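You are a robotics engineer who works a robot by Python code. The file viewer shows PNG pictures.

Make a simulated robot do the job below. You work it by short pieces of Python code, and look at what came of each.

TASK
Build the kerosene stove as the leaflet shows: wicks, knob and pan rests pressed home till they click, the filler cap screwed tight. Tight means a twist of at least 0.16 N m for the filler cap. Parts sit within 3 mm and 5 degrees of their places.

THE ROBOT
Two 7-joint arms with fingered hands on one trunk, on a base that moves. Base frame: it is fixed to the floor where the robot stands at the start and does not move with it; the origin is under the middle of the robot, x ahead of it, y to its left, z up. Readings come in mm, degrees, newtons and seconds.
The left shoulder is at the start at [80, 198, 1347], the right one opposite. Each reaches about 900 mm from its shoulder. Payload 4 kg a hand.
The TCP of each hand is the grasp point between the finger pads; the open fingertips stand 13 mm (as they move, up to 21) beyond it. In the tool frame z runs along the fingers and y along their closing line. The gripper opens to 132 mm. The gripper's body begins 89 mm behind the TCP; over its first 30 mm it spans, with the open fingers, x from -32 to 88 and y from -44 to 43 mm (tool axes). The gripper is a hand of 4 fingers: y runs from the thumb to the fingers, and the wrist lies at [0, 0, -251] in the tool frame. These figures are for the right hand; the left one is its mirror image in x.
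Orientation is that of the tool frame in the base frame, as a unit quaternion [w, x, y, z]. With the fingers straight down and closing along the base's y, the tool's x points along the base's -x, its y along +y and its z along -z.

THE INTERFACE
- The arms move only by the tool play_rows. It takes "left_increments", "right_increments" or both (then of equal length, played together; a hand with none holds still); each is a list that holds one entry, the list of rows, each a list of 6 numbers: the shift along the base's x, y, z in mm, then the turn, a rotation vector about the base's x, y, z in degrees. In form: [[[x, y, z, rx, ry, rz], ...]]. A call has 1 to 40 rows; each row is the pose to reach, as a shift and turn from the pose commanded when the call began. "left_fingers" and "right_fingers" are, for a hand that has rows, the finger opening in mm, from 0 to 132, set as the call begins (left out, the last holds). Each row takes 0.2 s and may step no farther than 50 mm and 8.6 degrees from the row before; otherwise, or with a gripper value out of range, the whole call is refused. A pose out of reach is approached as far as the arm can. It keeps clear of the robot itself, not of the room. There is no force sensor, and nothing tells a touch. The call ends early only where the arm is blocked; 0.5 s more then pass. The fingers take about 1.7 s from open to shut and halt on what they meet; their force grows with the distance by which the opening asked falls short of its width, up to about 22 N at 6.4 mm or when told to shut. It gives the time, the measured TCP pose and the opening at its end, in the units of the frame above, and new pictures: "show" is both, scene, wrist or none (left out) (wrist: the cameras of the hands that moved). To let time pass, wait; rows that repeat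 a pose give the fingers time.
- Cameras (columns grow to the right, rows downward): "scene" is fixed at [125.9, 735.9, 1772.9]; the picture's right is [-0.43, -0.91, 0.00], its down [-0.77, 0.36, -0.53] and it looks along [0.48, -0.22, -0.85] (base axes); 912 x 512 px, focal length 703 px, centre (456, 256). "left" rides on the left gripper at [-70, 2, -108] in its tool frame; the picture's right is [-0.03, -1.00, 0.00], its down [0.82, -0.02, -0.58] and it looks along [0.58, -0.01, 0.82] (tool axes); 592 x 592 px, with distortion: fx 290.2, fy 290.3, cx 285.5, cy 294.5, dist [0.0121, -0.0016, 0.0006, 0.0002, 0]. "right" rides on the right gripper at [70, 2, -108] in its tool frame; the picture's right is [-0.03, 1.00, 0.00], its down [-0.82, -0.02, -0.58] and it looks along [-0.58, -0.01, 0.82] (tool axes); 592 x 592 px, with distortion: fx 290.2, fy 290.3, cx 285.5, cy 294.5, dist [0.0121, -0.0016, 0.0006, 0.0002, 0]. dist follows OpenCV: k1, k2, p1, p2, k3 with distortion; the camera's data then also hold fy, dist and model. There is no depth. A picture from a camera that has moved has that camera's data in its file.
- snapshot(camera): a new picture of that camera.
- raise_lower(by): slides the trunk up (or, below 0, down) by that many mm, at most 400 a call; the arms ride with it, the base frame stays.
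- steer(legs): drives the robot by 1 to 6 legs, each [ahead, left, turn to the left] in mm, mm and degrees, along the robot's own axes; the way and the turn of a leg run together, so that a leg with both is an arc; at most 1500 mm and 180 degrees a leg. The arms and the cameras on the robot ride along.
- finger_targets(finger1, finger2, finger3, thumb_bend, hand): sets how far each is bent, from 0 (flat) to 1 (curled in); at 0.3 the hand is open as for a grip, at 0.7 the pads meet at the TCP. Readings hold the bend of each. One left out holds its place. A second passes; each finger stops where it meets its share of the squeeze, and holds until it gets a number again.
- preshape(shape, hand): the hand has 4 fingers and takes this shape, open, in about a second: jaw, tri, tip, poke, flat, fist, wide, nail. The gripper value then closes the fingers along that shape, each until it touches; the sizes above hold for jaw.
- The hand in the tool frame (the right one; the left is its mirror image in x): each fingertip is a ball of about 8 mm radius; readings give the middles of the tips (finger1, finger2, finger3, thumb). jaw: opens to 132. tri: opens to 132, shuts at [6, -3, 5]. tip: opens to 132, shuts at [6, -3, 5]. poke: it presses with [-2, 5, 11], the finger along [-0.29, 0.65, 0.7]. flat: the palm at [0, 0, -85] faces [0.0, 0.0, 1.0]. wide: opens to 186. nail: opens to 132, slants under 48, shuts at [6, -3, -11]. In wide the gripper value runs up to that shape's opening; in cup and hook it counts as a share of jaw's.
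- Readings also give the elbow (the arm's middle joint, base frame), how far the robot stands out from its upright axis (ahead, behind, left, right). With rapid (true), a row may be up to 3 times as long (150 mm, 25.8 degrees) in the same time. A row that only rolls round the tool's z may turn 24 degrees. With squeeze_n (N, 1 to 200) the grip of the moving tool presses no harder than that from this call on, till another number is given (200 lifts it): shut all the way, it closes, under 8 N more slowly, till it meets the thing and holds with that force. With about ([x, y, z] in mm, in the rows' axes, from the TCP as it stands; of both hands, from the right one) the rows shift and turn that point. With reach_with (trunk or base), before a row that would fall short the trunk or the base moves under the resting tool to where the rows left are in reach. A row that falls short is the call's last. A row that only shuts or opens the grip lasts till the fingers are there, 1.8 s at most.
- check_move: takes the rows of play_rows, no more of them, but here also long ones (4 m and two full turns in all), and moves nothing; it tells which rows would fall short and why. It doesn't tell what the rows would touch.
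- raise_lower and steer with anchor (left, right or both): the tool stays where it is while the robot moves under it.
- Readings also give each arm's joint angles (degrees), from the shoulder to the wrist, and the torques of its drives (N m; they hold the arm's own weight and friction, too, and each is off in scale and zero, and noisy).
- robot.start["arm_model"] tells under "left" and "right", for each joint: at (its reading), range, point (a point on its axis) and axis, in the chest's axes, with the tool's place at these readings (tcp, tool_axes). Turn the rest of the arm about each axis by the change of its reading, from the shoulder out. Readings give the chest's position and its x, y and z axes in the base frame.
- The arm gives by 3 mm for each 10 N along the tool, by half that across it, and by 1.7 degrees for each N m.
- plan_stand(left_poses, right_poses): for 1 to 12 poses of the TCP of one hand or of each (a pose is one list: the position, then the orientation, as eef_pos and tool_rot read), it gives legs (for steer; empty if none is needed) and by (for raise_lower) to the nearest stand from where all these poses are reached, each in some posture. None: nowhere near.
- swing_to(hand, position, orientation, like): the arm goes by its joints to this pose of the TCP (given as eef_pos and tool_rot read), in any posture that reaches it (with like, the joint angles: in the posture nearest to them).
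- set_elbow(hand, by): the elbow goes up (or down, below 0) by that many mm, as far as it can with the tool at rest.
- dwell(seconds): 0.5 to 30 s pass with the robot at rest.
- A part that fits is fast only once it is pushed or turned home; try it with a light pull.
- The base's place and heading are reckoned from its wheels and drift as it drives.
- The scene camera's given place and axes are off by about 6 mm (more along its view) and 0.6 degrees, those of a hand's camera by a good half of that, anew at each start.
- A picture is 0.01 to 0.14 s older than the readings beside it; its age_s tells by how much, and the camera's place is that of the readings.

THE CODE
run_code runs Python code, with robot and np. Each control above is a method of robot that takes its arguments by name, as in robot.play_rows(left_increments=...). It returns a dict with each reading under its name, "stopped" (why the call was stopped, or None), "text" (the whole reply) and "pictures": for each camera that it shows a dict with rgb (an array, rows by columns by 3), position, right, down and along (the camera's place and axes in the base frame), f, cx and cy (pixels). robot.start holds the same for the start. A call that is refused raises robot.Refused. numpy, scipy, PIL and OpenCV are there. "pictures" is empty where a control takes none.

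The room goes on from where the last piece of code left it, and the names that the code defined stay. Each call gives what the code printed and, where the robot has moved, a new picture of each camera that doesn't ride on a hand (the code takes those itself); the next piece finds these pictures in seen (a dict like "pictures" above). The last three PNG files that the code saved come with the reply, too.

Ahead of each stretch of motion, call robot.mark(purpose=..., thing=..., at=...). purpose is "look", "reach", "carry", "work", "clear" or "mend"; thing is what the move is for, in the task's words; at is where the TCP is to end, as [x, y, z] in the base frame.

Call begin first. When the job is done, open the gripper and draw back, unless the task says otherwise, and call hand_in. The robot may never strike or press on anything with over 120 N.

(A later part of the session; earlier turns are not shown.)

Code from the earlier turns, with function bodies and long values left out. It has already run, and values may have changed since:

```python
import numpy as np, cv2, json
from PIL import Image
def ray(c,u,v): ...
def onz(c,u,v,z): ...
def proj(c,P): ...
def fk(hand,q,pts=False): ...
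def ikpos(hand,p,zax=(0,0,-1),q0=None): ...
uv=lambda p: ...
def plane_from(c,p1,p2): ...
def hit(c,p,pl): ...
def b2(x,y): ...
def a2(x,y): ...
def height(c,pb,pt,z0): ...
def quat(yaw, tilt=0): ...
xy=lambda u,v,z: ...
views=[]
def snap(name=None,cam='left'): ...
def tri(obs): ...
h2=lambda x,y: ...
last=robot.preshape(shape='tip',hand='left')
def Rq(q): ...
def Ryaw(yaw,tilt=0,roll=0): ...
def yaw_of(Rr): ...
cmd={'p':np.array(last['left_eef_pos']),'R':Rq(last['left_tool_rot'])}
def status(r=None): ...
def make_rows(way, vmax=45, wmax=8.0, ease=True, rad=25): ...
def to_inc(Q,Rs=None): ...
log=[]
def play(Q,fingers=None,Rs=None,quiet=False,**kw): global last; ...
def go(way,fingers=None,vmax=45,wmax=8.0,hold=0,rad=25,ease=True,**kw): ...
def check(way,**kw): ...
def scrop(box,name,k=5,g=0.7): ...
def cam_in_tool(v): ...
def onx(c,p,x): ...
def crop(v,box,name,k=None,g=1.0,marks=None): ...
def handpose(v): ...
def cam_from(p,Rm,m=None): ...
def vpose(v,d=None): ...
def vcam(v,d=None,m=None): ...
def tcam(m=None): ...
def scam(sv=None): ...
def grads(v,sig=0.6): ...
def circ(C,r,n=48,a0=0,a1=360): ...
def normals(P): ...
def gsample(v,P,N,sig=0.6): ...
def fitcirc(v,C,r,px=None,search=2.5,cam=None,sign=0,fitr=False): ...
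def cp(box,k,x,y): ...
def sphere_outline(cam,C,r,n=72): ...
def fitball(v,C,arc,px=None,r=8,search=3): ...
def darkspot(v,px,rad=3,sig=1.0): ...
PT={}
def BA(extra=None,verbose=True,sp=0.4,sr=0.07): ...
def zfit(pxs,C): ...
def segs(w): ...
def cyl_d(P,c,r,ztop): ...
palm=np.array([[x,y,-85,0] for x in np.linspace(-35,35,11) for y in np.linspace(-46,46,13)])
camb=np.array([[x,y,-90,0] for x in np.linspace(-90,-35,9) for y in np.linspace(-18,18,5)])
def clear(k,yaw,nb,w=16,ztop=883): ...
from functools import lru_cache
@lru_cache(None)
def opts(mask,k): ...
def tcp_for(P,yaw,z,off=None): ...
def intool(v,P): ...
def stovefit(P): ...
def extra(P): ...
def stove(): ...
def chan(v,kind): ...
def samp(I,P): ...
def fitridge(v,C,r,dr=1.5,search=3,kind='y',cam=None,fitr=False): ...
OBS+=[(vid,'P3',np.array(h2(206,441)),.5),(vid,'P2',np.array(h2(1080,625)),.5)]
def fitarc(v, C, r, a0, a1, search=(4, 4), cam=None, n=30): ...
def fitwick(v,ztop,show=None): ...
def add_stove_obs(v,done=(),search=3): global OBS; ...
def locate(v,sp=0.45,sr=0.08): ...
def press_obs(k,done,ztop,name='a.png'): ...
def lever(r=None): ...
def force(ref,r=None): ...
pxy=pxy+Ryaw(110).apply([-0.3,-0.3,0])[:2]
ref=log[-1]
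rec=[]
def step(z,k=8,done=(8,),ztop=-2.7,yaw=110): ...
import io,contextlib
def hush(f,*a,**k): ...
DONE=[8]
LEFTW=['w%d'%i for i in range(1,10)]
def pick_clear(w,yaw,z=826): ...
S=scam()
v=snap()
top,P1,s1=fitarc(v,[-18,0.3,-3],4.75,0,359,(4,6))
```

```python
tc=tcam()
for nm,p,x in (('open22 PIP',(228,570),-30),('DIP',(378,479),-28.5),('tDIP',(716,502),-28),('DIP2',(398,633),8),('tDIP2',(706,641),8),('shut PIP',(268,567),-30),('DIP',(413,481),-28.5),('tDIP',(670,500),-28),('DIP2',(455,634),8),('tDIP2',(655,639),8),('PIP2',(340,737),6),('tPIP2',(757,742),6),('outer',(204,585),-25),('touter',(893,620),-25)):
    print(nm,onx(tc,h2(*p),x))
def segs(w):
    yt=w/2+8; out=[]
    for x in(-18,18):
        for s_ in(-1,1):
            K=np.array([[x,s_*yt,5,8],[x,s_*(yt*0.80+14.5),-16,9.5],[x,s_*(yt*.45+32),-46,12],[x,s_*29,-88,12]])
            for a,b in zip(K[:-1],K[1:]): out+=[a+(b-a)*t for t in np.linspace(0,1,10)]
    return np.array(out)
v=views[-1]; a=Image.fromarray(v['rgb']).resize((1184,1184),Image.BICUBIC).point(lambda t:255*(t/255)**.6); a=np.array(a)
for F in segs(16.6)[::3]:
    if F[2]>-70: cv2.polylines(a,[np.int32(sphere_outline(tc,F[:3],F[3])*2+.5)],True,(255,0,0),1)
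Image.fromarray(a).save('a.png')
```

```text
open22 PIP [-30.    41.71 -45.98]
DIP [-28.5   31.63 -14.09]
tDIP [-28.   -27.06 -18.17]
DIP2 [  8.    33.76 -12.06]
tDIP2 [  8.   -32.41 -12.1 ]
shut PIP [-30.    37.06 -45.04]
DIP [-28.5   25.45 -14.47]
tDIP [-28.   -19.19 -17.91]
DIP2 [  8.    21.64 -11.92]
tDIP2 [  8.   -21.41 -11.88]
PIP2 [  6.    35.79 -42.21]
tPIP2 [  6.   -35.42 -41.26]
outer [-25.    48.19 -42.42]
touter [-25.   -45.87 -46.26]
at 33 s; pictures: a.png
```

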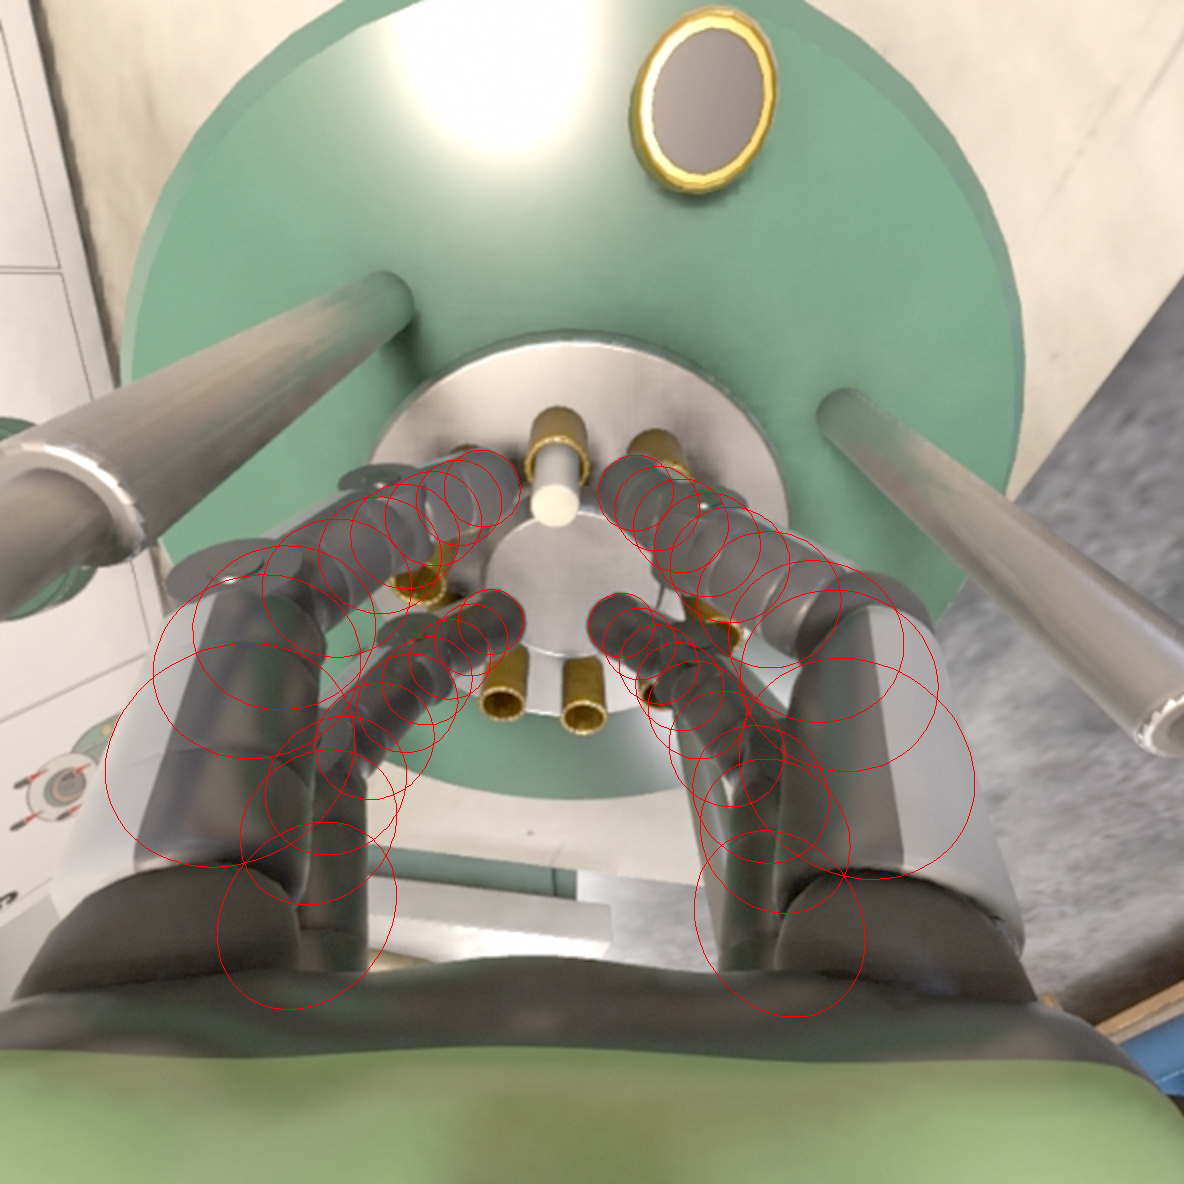

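```python
def segs(w):
    yt=w/2+8; out=[]
    for x in(-18,18):
        for s_ in(-1,1):
            K=np.array([[x,s_*yt,5,8],[x,s_*(yt*0.84+17.3),-13,9.5],[x,s_*(yt*.4+34),-44,12],[x,s_*29,-88,12]])
            for a,b in zip(K[:-1],K[1:]): out+=[a+(b-a)*t for t in np.linspace(0,1,10)]
    return np.array(out)
hush(BA,extra); C0=stove()
POSTS=[PT['P%d'%k] for k in range(4)]; TUB=[PT['U%d'%k] for k in range(10)]
YS=np.arange(-140,146,3)
DP=np.zeros((10,len(YS))); DN=np.full((10,len(YS),10),99.)
def place_clear(k,y):
    Rr=Ryaw(y); dp=99; dn=np.full(10,99.)
    for w,z in ((-5,873),(14,875),(14,900),(14,930)):
        tcp=tcp_for(TUB[k],y,z); F=segs(w); P=tcp+Rr.apply(F[:,:3])
        dp=min(dp,min((cyl_d(P,c,6,955)-F[:,3]).min() for c in POSTS))
        dn=np.minimum(dn,[(cyl_d(P,TUB[j],4.8,878.5)-F[:,3]).min() if j!=k else 99 for j in range(10)])
    return dp,dn
for k in range(10):
    for iy,y in enumerate(YS): DP[k,iy],DN[k,iy]=place_clear(k,y)
@lru_cache(None)
def opts(mask,k):
    nb=[j for j in range(10) if mask>>j&1]; dn=DN[k][:,nb].min(1)
    return np.maximum(0,9-DP[k])**2*3+np.maximum(0,5.5-dn)**2*8+np.where((DP[k]<4.5)|(dn<1),1e4,0),dn
dY=np.abs(YS[:,None]-YS[None,:]); TR=dY*0.12+np.maximum(0,dY-100)*.6
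m0=1<<8; best={m0:(np.where(YS==109,0,1e6),None)}
for mask in range(1024):
    if mask not in best: continue
    c,_=best[mask]; M=c[:,None]+TR; prev=M.argmin(0); base=M.min(0)
    for k in range(10):
        if mask>>k&1: continue
        nc=base+opts(mask,k)[0]; m2=mask|1<<k
        if m2 not in best: best[m2]=(np.full(len(YS),1e9),np.zeros((len(YS),2),int))
        b=nc<best[m2][0]; best[m2][0][b]=nc[b]; best[m2][1][b]=np.c_[np.full(len(YS),k),prev][b]
mask=1023; iy=best[mask][0].argmin(); print(best[mask][0][iy]); seq=[]
while mask!=m0:
    k,pv=best[mask][1][iy]; mask&=~(1<<int(k)); seq.append((int(k),int(YS[iy]),float(round(DP[k,iy],1)),float(round(opts(mask,int(k))[1][iy],1)))); iy=pv
seq=seq[::-1]; print(seq)
# picks
PY=np.arange(-190,131,5); WN=['w%d'%i for i in range(1,10)]
OBST=[(np.array([682.5,243.6,0]),53,882),(np.array([663.9,387,0]),11,811),(np.array([600,182,0]),11,811)]
PO=np.zeros((9,len(PY))); PN=np.full((9,len(PY),9),99.)
for i,w in enumerate(WN):
    for iy,y in enumerate(PY):
        Rr=Ryaw(y); tcp=tcp_for(PT[w],y,825); F=np.vstack([segs(-5),segs(20),palm,camb]); P=tcp+Rr.apply(F[:,:3])
        PO[i,iy]=min((cyl_d(P,c,r_,z_)-F[:,3]).min() for c,r_,z_ in OBST)
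        PN[i,iy]=[(cyl_d(P,PT[o],4.8,828.5)-F[:,3]).min() if o!=w else 99 for o in WN]
yaws=[110]+[q[1] for q in seq]
@lru_cache(None)
def solve(mask):
    n=bin(mask).count('1')
    if n==9: return 0,()
    out=[]
    for i in range(9):
        if mask>>i&1: continue
        nb=[j for j in range(9) if not mask>>j&1]; dn=PN[i][:,nb].min(1); a,b=np.abs(PY-yaws[n]),np.abs(PY-yaws[n+1])
        c=np.maximum(0,8-dn)**2*4+np.maximum(0,7-PO[i])**2*4+(a+b)*.12+b*0.03+np.maximum(0,a-80)*.4+np.maximum(0,b-65)*.4
        iy=c.argmin(); r_=solve(mask|1<<i); out.append((c[iy]+r_[0],((WN[i],int(PY[iy]),float(round(PO[i,iy],1)),float(round(dn[iy],1))),)+r_[1]))
    return min(out)
print(solve(0))
```

```text
stove [595.74 659.98 857.94] r 41.85 ang 8.73 posts [646.08 728.58 953.72] rp 85.09
342.2406371047235
[(7, 55, 8.6, 4.3), (6, 112, 10.6, 6.0), (9, 85, 10.3, 6.0), (4, -14, 20.7, 10.9), (2, -92, 11.0, 6.7), (5, -110, 10.9, 4.4), (1, -80, 17.1, 1.2), (0, -53, 10.9, 4.3), (3, 49, 5.7, 2.6)]
(np.float64(186.23787354613424), (('w5', 55, 23.5, 16.2), ('w6', 110, 33.3, 14.4), ('w7', 100, 7.0, 13.1), ('w1', 40, 53.9, 8.4), ('w4', -90, 12.5, 14.6), ('w8', -190, 15.4, 5.1), ('w9', -175, 4.5, 13.5), ('w3', -55, 13.7, 24.5), ('w2', 25, 26.8, 99.0)))
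at 33 s; pictures: none, as the robot has not moved
```

```python
OBS=[o for o in OBS if o[0]=='s' or o[0] in(1,2,3,5,6,7,14)]
hush(BA,extra); C0=stove()
SEQ=[(7,55,'w5',55),(6,112,'w6',110),(9,85,'w7',100),(4,-14,'w1',40),(2,-92,'w4',-90),(5,-110,'w8',-188),(1,-80,'w9',-175),(0,-53,'w3',-55),(3,49,'w2',25)]
ROOM={'orange':(np.array([682.5,243.6,0]),53,882),'gray':(np.array([716,102,0]),30,872),'green':(np.array([882,372,0]),68,890),'rest0':(np.array([663.9,387,0]),11,811),'rest1':(np.array([600,182,0]),11,811)}
def obstacles(skip=()):
    ob={k:o for k,o in ROOM.items()}
    for k in range(4): ob['P%d'%k]=(PT['P%d'%k],6,954.5)
    for k in range(10): ob['U%d'%k]=(PT['U%d'%k],4.8,878.5) if k in DONE else (PT['U%d'%k],7.7,858)
    for w in LEFTW: ob[w]=(PT[w],4.8,828.5)
    ob['tank']=(C0,130,830); ob['neck']=(PT['neck'],14,844)
    return {k:o for k,o in ob.items() if k not in skip}
WICK=np.array([[-18,0,z,5] for z in np.arange(0,37,4.)])
def path_clear(way,w,held=None,skip=(),**kw):
    Q=np.vstack([np.r_[cmd['p'],cmd['yaw']],make_rows(way,**kw)]); Q=np.vstack([a+(b-a)*t for a,b in zip(Q[:-1],Q[1:]) for t in np.linspace(0,1,8)])
    F=np.vstack([segs(x) for x in np.atleast_1d(w)]+[palm,camb]+([held] if held is not None else [])); P=np.vstack([q[:3]+Ryaw(q[3]).apply(F[:,:3]) for q in Q]); rr=np.tile(F[:,3],len(Q))
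    d={k:(cyl_d(P,*o)-rr).min() for k,o in obstacles(skip).items()}
    return sorted((round(float(x),1),k) for k,x in d.items())[:4]
OPEN=18
def reach_wick(w,yaw,label,zs=945):
    tg=tcp_for(PT[w],yaw,833); p0=cmd['p'].copy(); y0=cmd['yaw']
    way=[(np.r_[p0[:2],zs],y0),(np.r_[(p0[:2]*.6+tg[:2]*.4),zs+30],y0+(yaw-y0)*.4),(np.r_[tg[:2],895],yaw),(tg,yaw)]
    print('path',path_clear(way,OPEN,skip=(w,)),len(make_rows(way))); return way
def see_wick(w,name='a.png'):
    global OBS
    v=snap(); vid=v['id']; mk=[]; cam=vcam(v)
    for o in LEFTW:
        px=proj(cam,PT[o])[0]; t=intool(v,PT[o])
        if o==w or (20<px[0]<570 and 20<px[1]<205 and t[2]>-20):
            c,rr,P,scv=fitcirc(v,PT[o],4.75,search=3.5)
            if o==w or scv>11: OBS.append((vid,o,c,.3 if scv>11 else .5)); mk.append(P)
            if o==w: cw=c
    locate(v); t=intool(v,PT[w]); t2=onz(tcam(),*cw,t[2]); print('wick in tool',t,'direct',t2)
    if name: crop(v,(200,150,380,330),name,6,0.8,mk)
    return v,t2
way=reach_wick('w5',55,'second wick'); check(way)
robot.mark(purpose='reach',thing='second wick',at=list(map(float,tcp_for(PT['w5'],55,825.5))))
go(way,hold=1)
v,t=see_wick('w5')
```

```text
stove [595.87 659.52 858.05] r 41.85 ang 8.74 posts [646.14 728.05 953.66] rp 85.00
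path [(3.6, 'U7'), (4.0, 'U8'), (4.5, 'U9'), (6.3, 'P3')] 12
every row is in reach
left fingertips at the last pose, as now bent (base frame): [[598.0, 367.0, 828.0], [618.0, 398.0, 829.0], [592.0, 416.0, 829.0], [571.0, 386.0, 829.0]]
t 36.7 stop None tcp [595.5, 393.0, 835.4] err [0.33 1.23 2.4 ] yaw 55.2 zax [-0.21  0.15] w 16.8 bend [0.65, 0.65, 0.65, 0.65]
   tips [[-17.9, 16.2, 6.1], [17.7, 15.6, 4.8], [17.2, -15.8, 4.8], [-17.7, -17.1, 5.2]] j [55.1, -36.6, 57.0, 79.5, 136.4, 124.3, 77.2] tq [0.58, 5.74, 13.06, 6.23, -0.06, 0.04, 0.15] chest z 1347.7
locate [-1.05 -0.15 -0.35  0.02  0.   -0.07] [('w5', [-0.3, 0.2]), ('w7', [0.1, -0.1])] pose-cmd [-1.06  1.06  1.59]
wick in tool [-18.26   1.27   6.54] direct [-18.34   1.15   6.54]
at 37 s; pictures: scene, a.png
```

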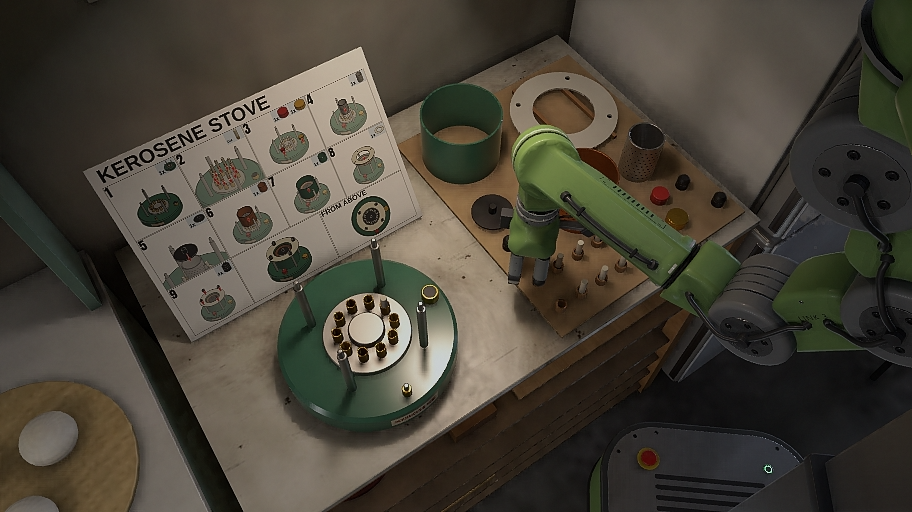

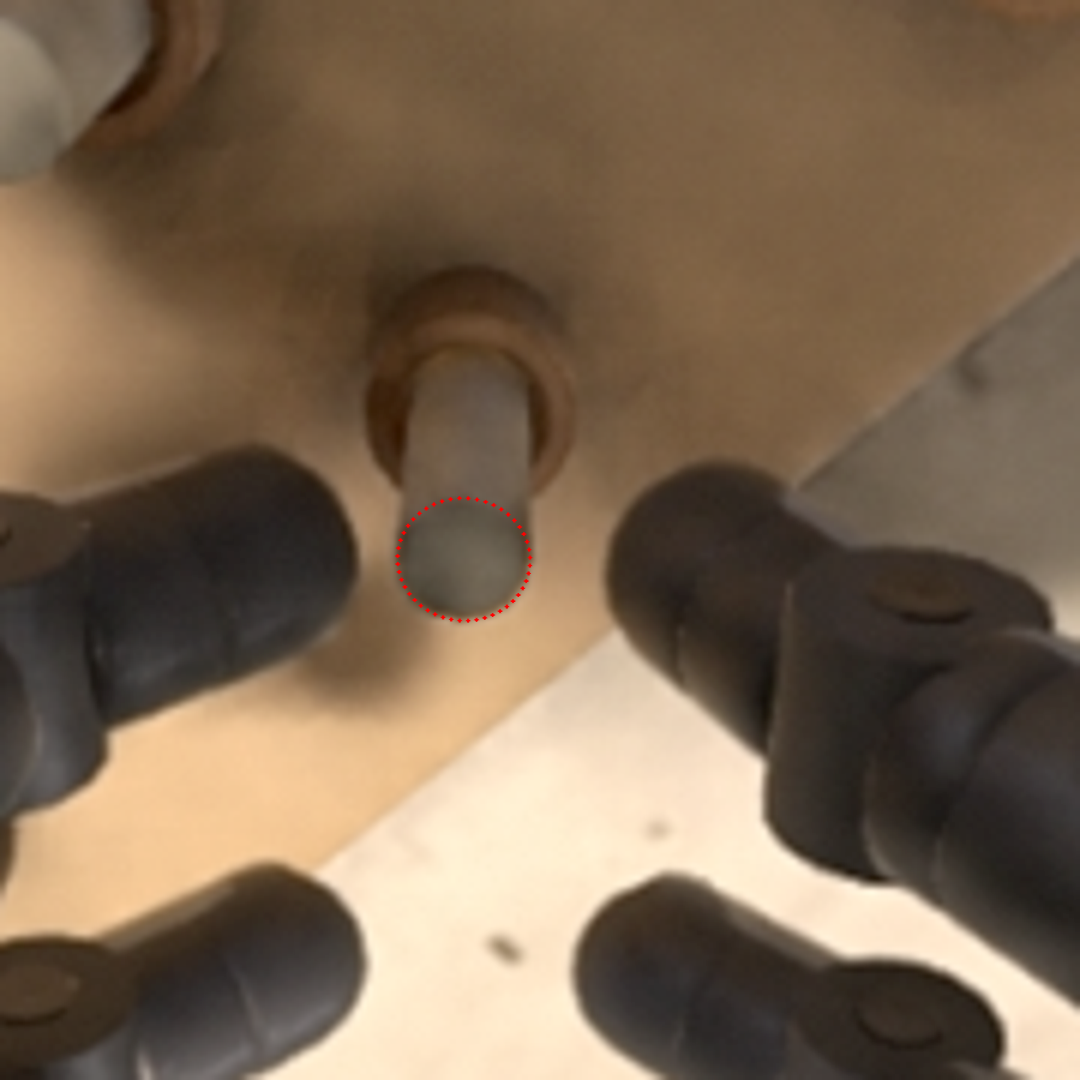

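```python
ZTOP=-2.2
def grip_wick(w,t):
    y=cmd['yaw']; d=Ryaw(y).apply(t-np.array([-18.1,0.5,ZTOP]))
    go([(cmd['p']+d*[1,1,.4],y),(cmd['p']+d,y)],vmax=5,quiet=True,rad=2)
    play(np.array([np.r_[cmd['p'],y]]),fingers=0,quiet=True); LEFTW.remove(w); print('tips',last['left_fingertips'],last['left_gripper_width'])
def carry_way(k,yaw,zs=965,gap=None):
    tg=tcp_for(PT['U%d'%k],yaw,903,off=(-18.1,0.5)); p0=cmd['p'].copy(); y0=cmd['yaw']
    best=None
    for zs_,f in ((955,0),(965,.5),(975,1),(990,1),(1010,1)):
        g=np.array([605.5,599.5]); mid=(1-f)*(p0[:2]*.2+tg[:2]*.8)+f*g if tg[1]>625 else (p0[:2]*.2+tg[:2]*.8)
        way=[(p0+[0,0,40],y0),(np.r_[p0[:2]*.85+tg[:2]*.15,925],y0+(yaw-y0)*.15),(np.r_[mid,zs_],y0+(yaw-y0)*.9),(np.r_[tg[:2],zs_-8],yaw),(tg,yaw)]
        pc=path_clear(way,-5,WICK,skip=('U%d'%k,),rad=18); dp=min([d for d,n in pc if n[0]=='P']+[99]); best=way
        if dp>=9.5: break
    print('carry z',zs_,pc,len(make_rows(way,rad=18))); return way,pc
def carry(k,yaw,label):
    way,pc=carry_way(k,yaw); assert pc[0][0]>3.5
    robot.mark(purpose='carry',thing=label+' to its tube',at=[float(way[-1][0][0]),float(way[-1][0][1]),875.])
    p0=cmd['p'].copy(); y0=cmd['yaw']; pre=np.array([np.r_[p0+[0,0,6],y0],np.r_[p0+[0,0,20],y0]])
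    cmd['p']=p0+[0,0,20]; Q=make_rows(way,rad=18); cmd['p']=p0
    play(np.vstack([pre,Q,Q[-1]]))
def see_tube(k,name='a.png'):
    v=snap(); mk=add_stove_obs(v,done=DONE); locate(v); top,fer,bot,m2=fitwick(v,ZTOP); t=intool(v,PT['U%d'%k]); print('tube in tool',t)
    crop(v,(215,160,345,280),name,9,0.8,mk+m2); return v,t,top,fer,bot
grip_wick('w5',t)
carry(7,55,'second wick')
v,t,top,fer,bot=see_tube(7)
```

```text
tips [[-17.8, 9.6, 4.8], [17.9, 4.6, 3.7], [17.3, -4.6, 4.0], [-18.9, -10.4, 4.3]] 3.0
carry z 955 [(11.9, 'P2'), (13.1, 'P3'), (14.9, 'U6'), (16.4, 'U8')] 10
t 42.1 stop None tcp [598.5, 633.8, 904.3] err [-0.62  0.48  1.3 ] yaw 55.2 zax [-0.26 -0.  ] w 2.9 bend [0.69, 0.72, 0.72, 0.68]
   tips [[-16.9, 10.0, 4.9], [17.9, 4.6, 3.7], [17.3, -4.6, 4.0], [-18.9, -10.4, 4.3]] j [83.5, -3.0, 59.7, 46.7, 132.7, 130.2, 45.2] tq [0.87, 15.32, 16.7, 7.12, -0.14, 0.08, 0.14] chest z 1349.9
locate [ 0.14 -0.04 -0.27  0.02  0.03 -0.12] [('U5', [-0.0, 0.1]), ('U6', [-0.0, 0.1]), ('U7', [-0.2, 0.1]), ('U9', [-0.0, -0.1]), ('neck', [0.4, -0.3])] pose-cmd [-0.13 -0.09  1.26]
wick top [-18.58   0.03  -2.2 ] fer [-18.16   0.14  27.8 ] bot [-18.     0.08  38.8 ] sc 8 10 12
tube in tool [-17.86   0.73  46.25]
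at 42 s; pictures: scene, a.png
```

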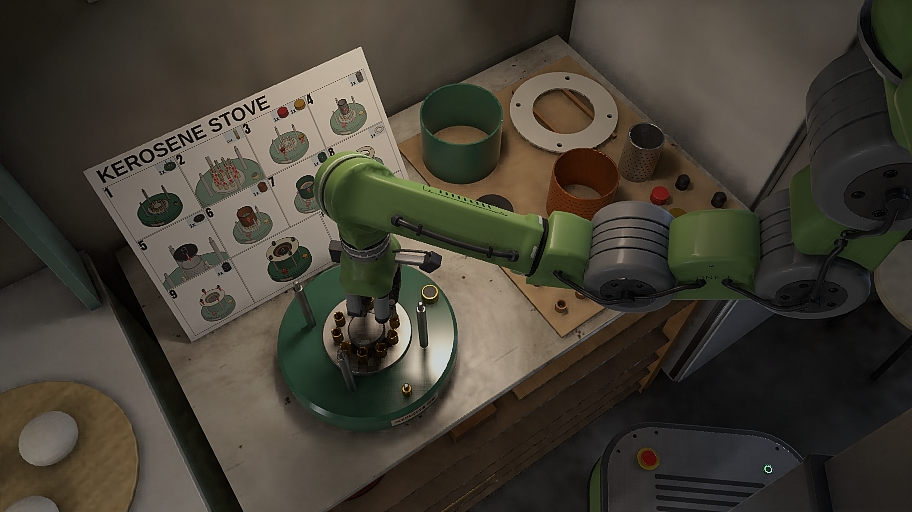

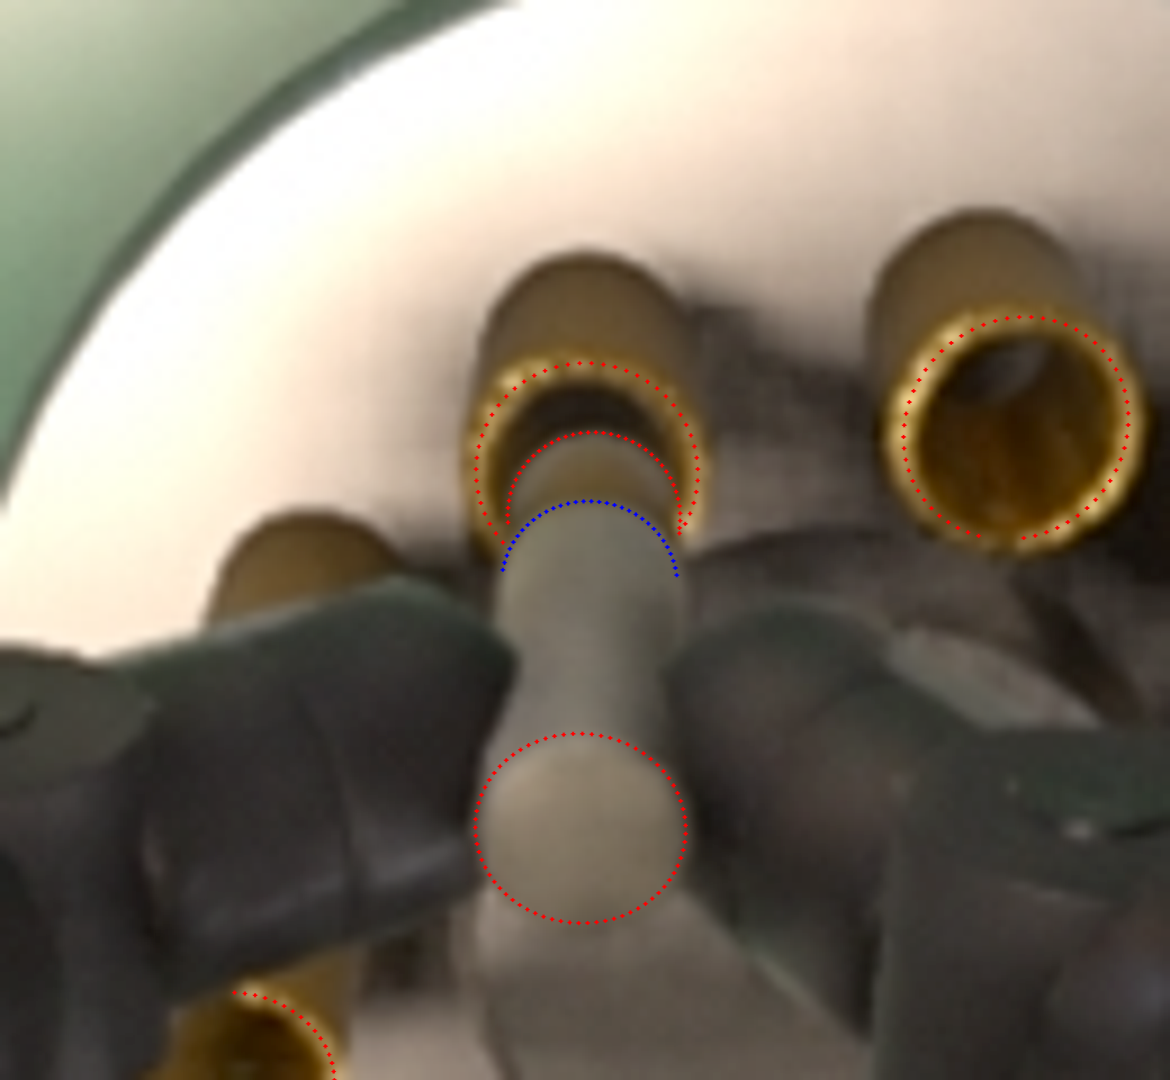

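```python
def obs_in(k,ztop=ZTOP,name=None):
    v=snap(); mk=add_stove_obs(v,done=DONE,search=2.5); hush(locate,v); top,P1,s1=fitarc(v,[-18,0.3,ztop],4.75,0,359,(4,6))
    if name: crop(v,(215,160,345,280),name,9,0.8,mk+[P1])
    return v,top,intool(v,PT['U%d'%k])
def dz_between(va,vb):
    # height change of the camera between two near pictures, from static stove features (tracked)
    g=lambda v:cv2.equalizeHist(cv2.cvtColor(v['rgb'],cv2.COLOR_RGB2GRAY))
    return None
def insert(k,t,top,bot,label,depth=14.0):
    y=cmd['yaw']; foot=np.array([bot[0]-0.2,bot[1]]); d=Ryaw(y).apply(np.r_[t[:2]-foot,0]); p=cmd['p']+d
    robot.mark(purpose='work',thing='press the '+label+' home',at=[float(p[0]),float(p[1]),875.])
    dn=t[2]-21
    Q=np.array([np.r_[p+[0,0,-z],y] for z in (3,7,11,dn*.5+5.5,dn,dn)]); play(Q,quiet=True); ref=log[-1]
    v,top2,t2=obs_in(k,name='a.png'); off=cmd['p'][2]-t2[2]
    print('in: top shift',top2-top,'tube',t2,'off %.2f'%off,'tq',ref['left_joint torques'])
    if np.abs(top2-top).max()>0.6 or t2[2]>22.6: print('CHECK'); return False
    zf=off+ZTOP+20; p=cmd['p'].copy()
    go([(np.r_[p[:2],zf-depth],y)],vmax=5,hold=1,ease=False,quiet=True); F=force(ref)[1]
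    if F<19.5: go([(cmd['p']+[0,0,-min(5,(21-F)*depth/max(F,10))],y)],vmax=5,hold=1,ease=False,quiet=True); print('topped up from %.1f'%F); F=force(ref)[1]
    v,top3,t3=obs_in(k); print('pressed %.1f N'%F,'top shift',top3-top,'tube',t3)
    zp=zf+1.0
    Q=np.array([np.r_[p[:2],z,y] for z in (zf-8,zf-3,zf-0.5,zp,zp)]); play(Q,quiet=True)
    v,top4,t4=obs_in(k,name='b.png'); lag=cmd['p'][2]-off-t4[2]
    print('pull %.1f N'%force(ref)[1],'top shift',top4-top,'tube',t4,'held back %.2f mm'%lag)
    return lag,t4
def release(k,t4,w=14):
    robot.mark(purpose='clear',thing='the seated wick',at=list(map(float,cmd['p'])))
    play(np.array([np.r_[cmd['p'],cmd['yaw']]]),fingers=w,quiet=True); DONE.append(k)
    v,top,t=obs_in(k,ztop=-1,name='c.png'); c=proj(tcam(),top)[0]
    hs=np.arange(15,30,.1); e=np.linalg.norm(proj(tcam(),t+np.c_[0*hs,0*hs,-hs])-c,axis=1)
    print('released: hand rose %.2f'%(t[2]-t4[2]),'wick proud %.1f'%hs[e.argmin()],'resid px %.1f'%e.min(),'w',last['left_gripper_width'])
res=insert(7,t,top,bot,'second wick')
```

```text
in: top shift [ 0.31 -0.17  0.  ] tube [-18.39   0.11  20.54] off 857.21 tq [0.89, 15.79, 16.07, 7.17, -0.07, -0.03, 0.12]
pressed 20.9 N top shift [1.28 0.27 0.  ] tube [-18.87   0.1   14.64]
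pull -3.9 N top shift [0.43 0.13 0.  ] tube [-18.6   -0.07  16.47] held back 2.33 mm
at 46 s; pictures: scene, a.png, b.png
```

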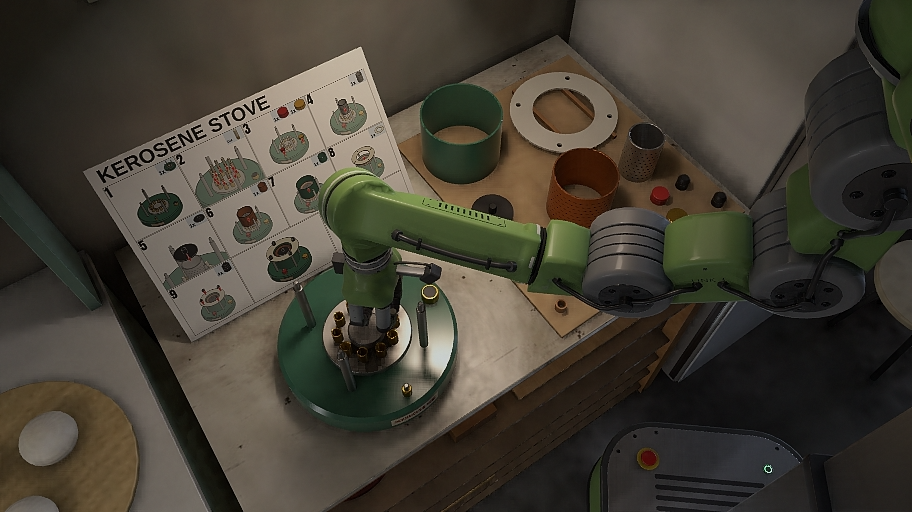

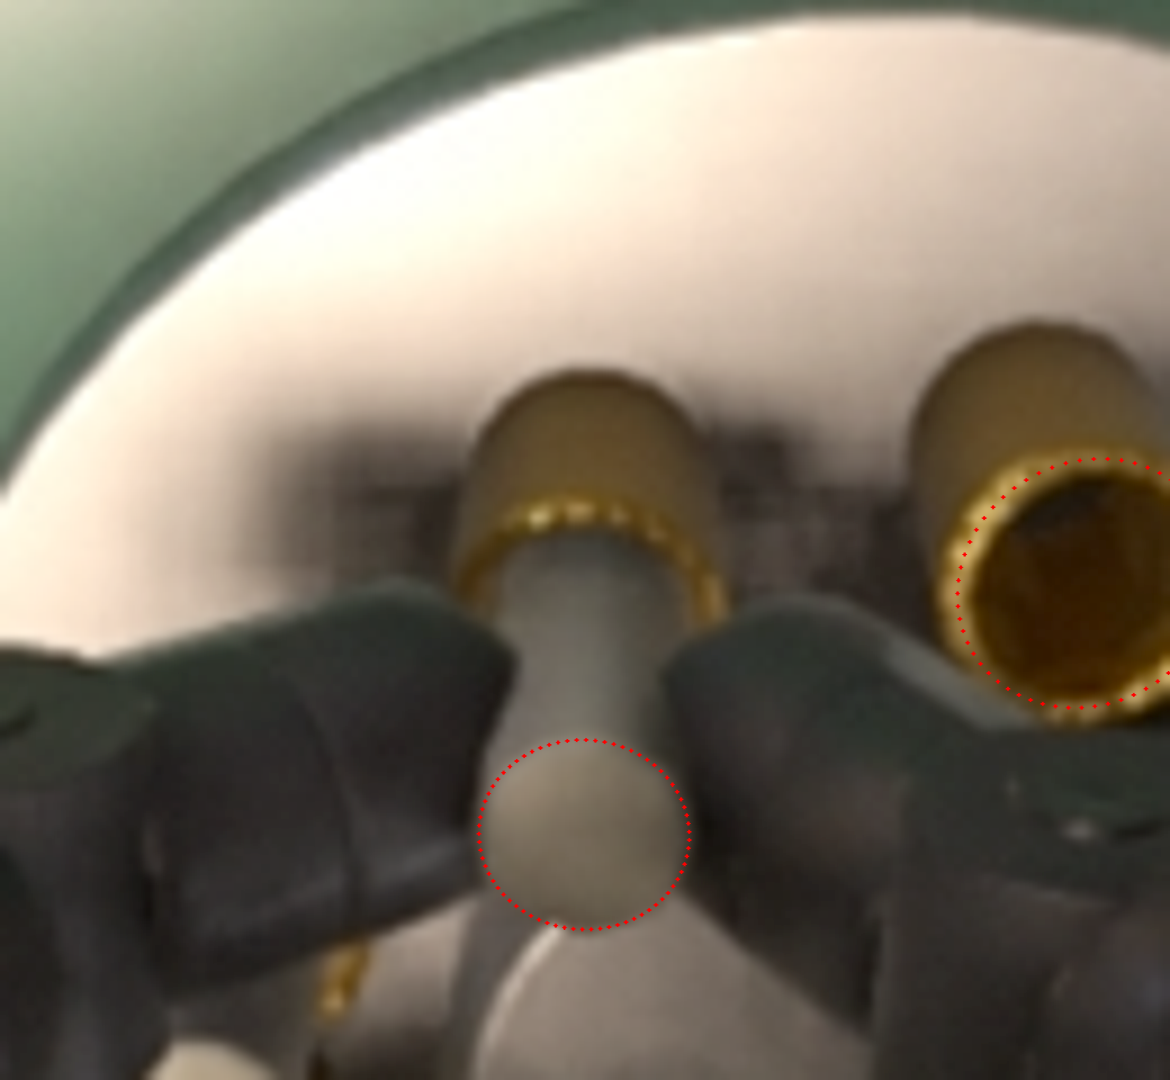

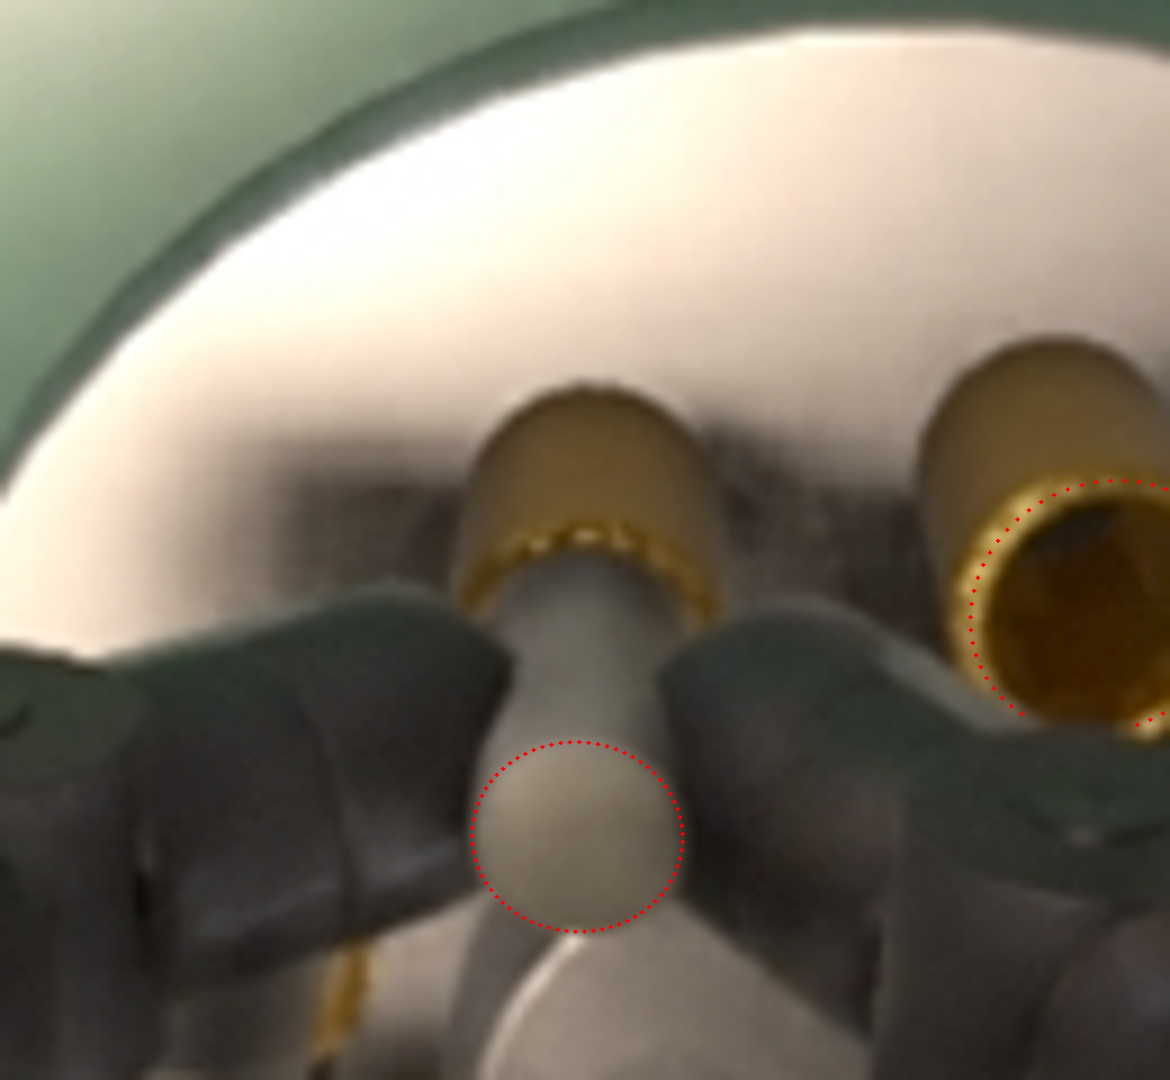

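```python
def reach_wick(w,yaw,label,zh=833):
    tg=tcp_for(PT[w],yaw,zh); p0=cmd['p'].copy(); y0=cmd['yaw']; wd=last['left_gripper_width']
    for zs,f in ((945,0),(955,.5),(965,1),(980,1)):
        g=np.array([605.5,599.5]); m=p0[:2]*.65+tg[:2]*.35; way=[(np.r_[p0[:2],zs],y0)]
        if f and p0[1]>620: way+=[(np.r_[(1-f)*(p0[:2]*.8+tg[:2]*.2)+f*g,zs+20],y0+(yaw-y0)*.15)]
        way+=[(np.r_[m,zs+25],y0+(yaw-y0)*.4),(np.r_[tg[:2],905],yaw),(tg,yaw)]
        pc=path_clear(way,wd,skip=[w]+['U%d'%k for k in range(10)],rad=18); dp=min([d for d,n in pc if n[0]=='P']+[99])
        p_start=path_clear([(p0+[0,0,60],y0)],wd,skip=[w]+['U%d'%k for k in range(10)])[0][0]
        if dp>=min(9.5,p_start-.3): break
    print('reach z',zs,pc,len(make_rows(way,rad=18))); assert pc[0][0]>3
    inc,_=to_inc(make_rows(way,rad=18)); tx=robot.check_move(left_increments=[inc])['text']; assert tx.startswith('every row'),tx
    robot.mark(purpose='reach',thing=label,at=list(map(float,tcp_for(PT[w],yaw,826))))
    go(way,hold=1,rad=18)
ZTOP=-1.8
def insert(k,t,top,bot,label,depth=14.0):
    y=cmd['yaw']; foot=np.array([bot[0]-0.2,bot[1]]); d=Ryaw(y).apply(np.r_[t[:2]-foot,0]); p=cmd['p']+d
    robot.mark(purpose='work',thing='press the '+label+' home',at=[float(p[0]),float(p[1]),875.])
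    dn=t[2]-21.5
    Q=np.array([np.r_[p+[0,0,-z],y] for z in (3,7,11,dn*.5+5.5,dn,dn)]); play(Q,quiet=True); ref=log[-1]
    v,top2,t2=obs_in(k,ZTOP); off=cmd['p'][2]-t2[2]
    print('in: top shift',top2-top,'tube',t2,'off %.2f'%off,'tq',ref['left_joint torques'])
    if np.abs(top2-top).max()>0.7 or t2[2]>23.1: print('CHECK'); obs_in(k,ZTOP,'b.png'); return False
    return press(k,off,ref,top,depth)
def press(k,off,ref,top,depth=14.0):
    y=cmd['yaw']; zf=off+ZTOP+20; p=cmd['p'].copy()
    go([(np.r_[p[:2],zf-depth],y)],vmax=5,hold=1,ease=False,quiet=True); F=force(ref)[1]
    if F<19: go([(cmd['p']+[0,0,-min(5,(21-F)*depth/max(F,10))],y)],vmax=5,hold=1,ease=False,quiet=True); print('topped up from %.1f'%F); F=force(ref)[1]
    v,top3,t3=obs_in(k,ZTOP); print('pressed %.1f N'%F,'top shift',top3-top,'tube',t3)
    zp=zf+0.5
    Q=np.array([np.r_[p[:2],z,y] for z in (zf-8,zf-3,zf-0.7,zp,zp)]); play(Q,quiet=True)
    v,top4,t4=obs_in(k,ZTOP,'b.png'); lag=cmd['p'][2]-off-t4[2]
    print('pull %.1f N'%force(ref)[1],'top shift',top4-top,'tube',t4,'held back %.2f mm'%lag)
    return lag,t4
release(7,res[1],16)
k,yp,w,yw=SEQ[1]
reach_wick(w,yw,'third wick'); v,t=see_wick(w,'b.png')
assert np.abs(t[:2]-[-18.1,.5]).max()<2.8
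grip_wick(w,t); carry(k,yp,'third wick'); v,t,top,fer,bot=see_tube(k)
```

```text
released: hand rose 2.44 wick proud 19.7 resid px 0.2 w 16.0
reach z 955 [(8.3, 'P3'), (11.5, 'P2'), (19.8, 'w1'), (29.4, 'w7')] 13
t 50.8 stop None tcp [585.3, 352.3, 833.8] err [-0.54 -0.51  0.8 ] yaw 110.1 zax [-0.12  0.23] w 16.6 bend [0.65, 0.66, 0.65, 0.65]
   tips [[-18.8, 17.0, 5.0], [17.7, 15.7, 4.9], [18.5, -16.4, 5.8], [-18.4, -15.3, 5.1]] j [48.6, -35.1, 45.9, 92.8, 132.8, 130.3, 135.0] tq [1.44, 4.83, 11.82, 6.54, -0.05, 0.03, 0.08] chest z 1344.9
locate [ 0.51  0.83  0.03  0.   -0.    0.01] [('w6', [-0.2, 0.0]), ('w7', [-0.0, 0.1])] pose-cmd [0.11 0.65 1.35]
wick in tool [-18.59  -0.58   6.24] direct [-18.6   -0.65   6.24]
tips [[-17.7, 10.4, 5.3], [18.2, 6.1, 5.0], [18.2, -6.0, 4.8], [-18.0, -11.9, 4.6]] 5.7
carry z 975 [(10.7, 'P2'), (15.1, 'U5'), (16.5, 'U7'), (22.2, 'w1')] 12
t 56.5 stop None tcp [558.8, 646.9, 902.8] err [-0.1   0.25 -0.2 ] yaw 112.0 zax [-0.13 -0.19] w 4.9 bend [0.7, 0.71, 0.71, 0.67]
   tips [[-17.8, 8.6, 3.7], [18.3, 5.8, 4.8], [18.3, -4.6, 3.9], [-17.9, -10.3, 4.1]] j [88.8, -4.7, 58.0, 51.9, 130.8, 133.5, 94.6] tq [0.85, 15.1, 15.98, 6.64, -0.1, 0.11, 0.15] chest z 1347.7
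locate [ 0.47  0.15  0.06 -0.01 -0.02 -0.01] [('U0', [-0.1, -0.0]), ('U1', [0.1, 0.1]), ('U3', [-0.1, -0.1]), ('U4', [0.1, -0.1]), ('U6', [0.0, 0.2]), ('U9', [-0.0, 0.0])] pose-cmd [ 0.92  0.18 -0.  ]
wick top [-17.75  -0.57  -1.8 ] fer [-17.91  -0.09  28.2 ] bot [-20.83   0.24  39.2 ] sc 20 14 14
tube in tool [-17.76  -0.27  45.02]
at 57 s; pictures: scene, c.png, b.png, a.png
```

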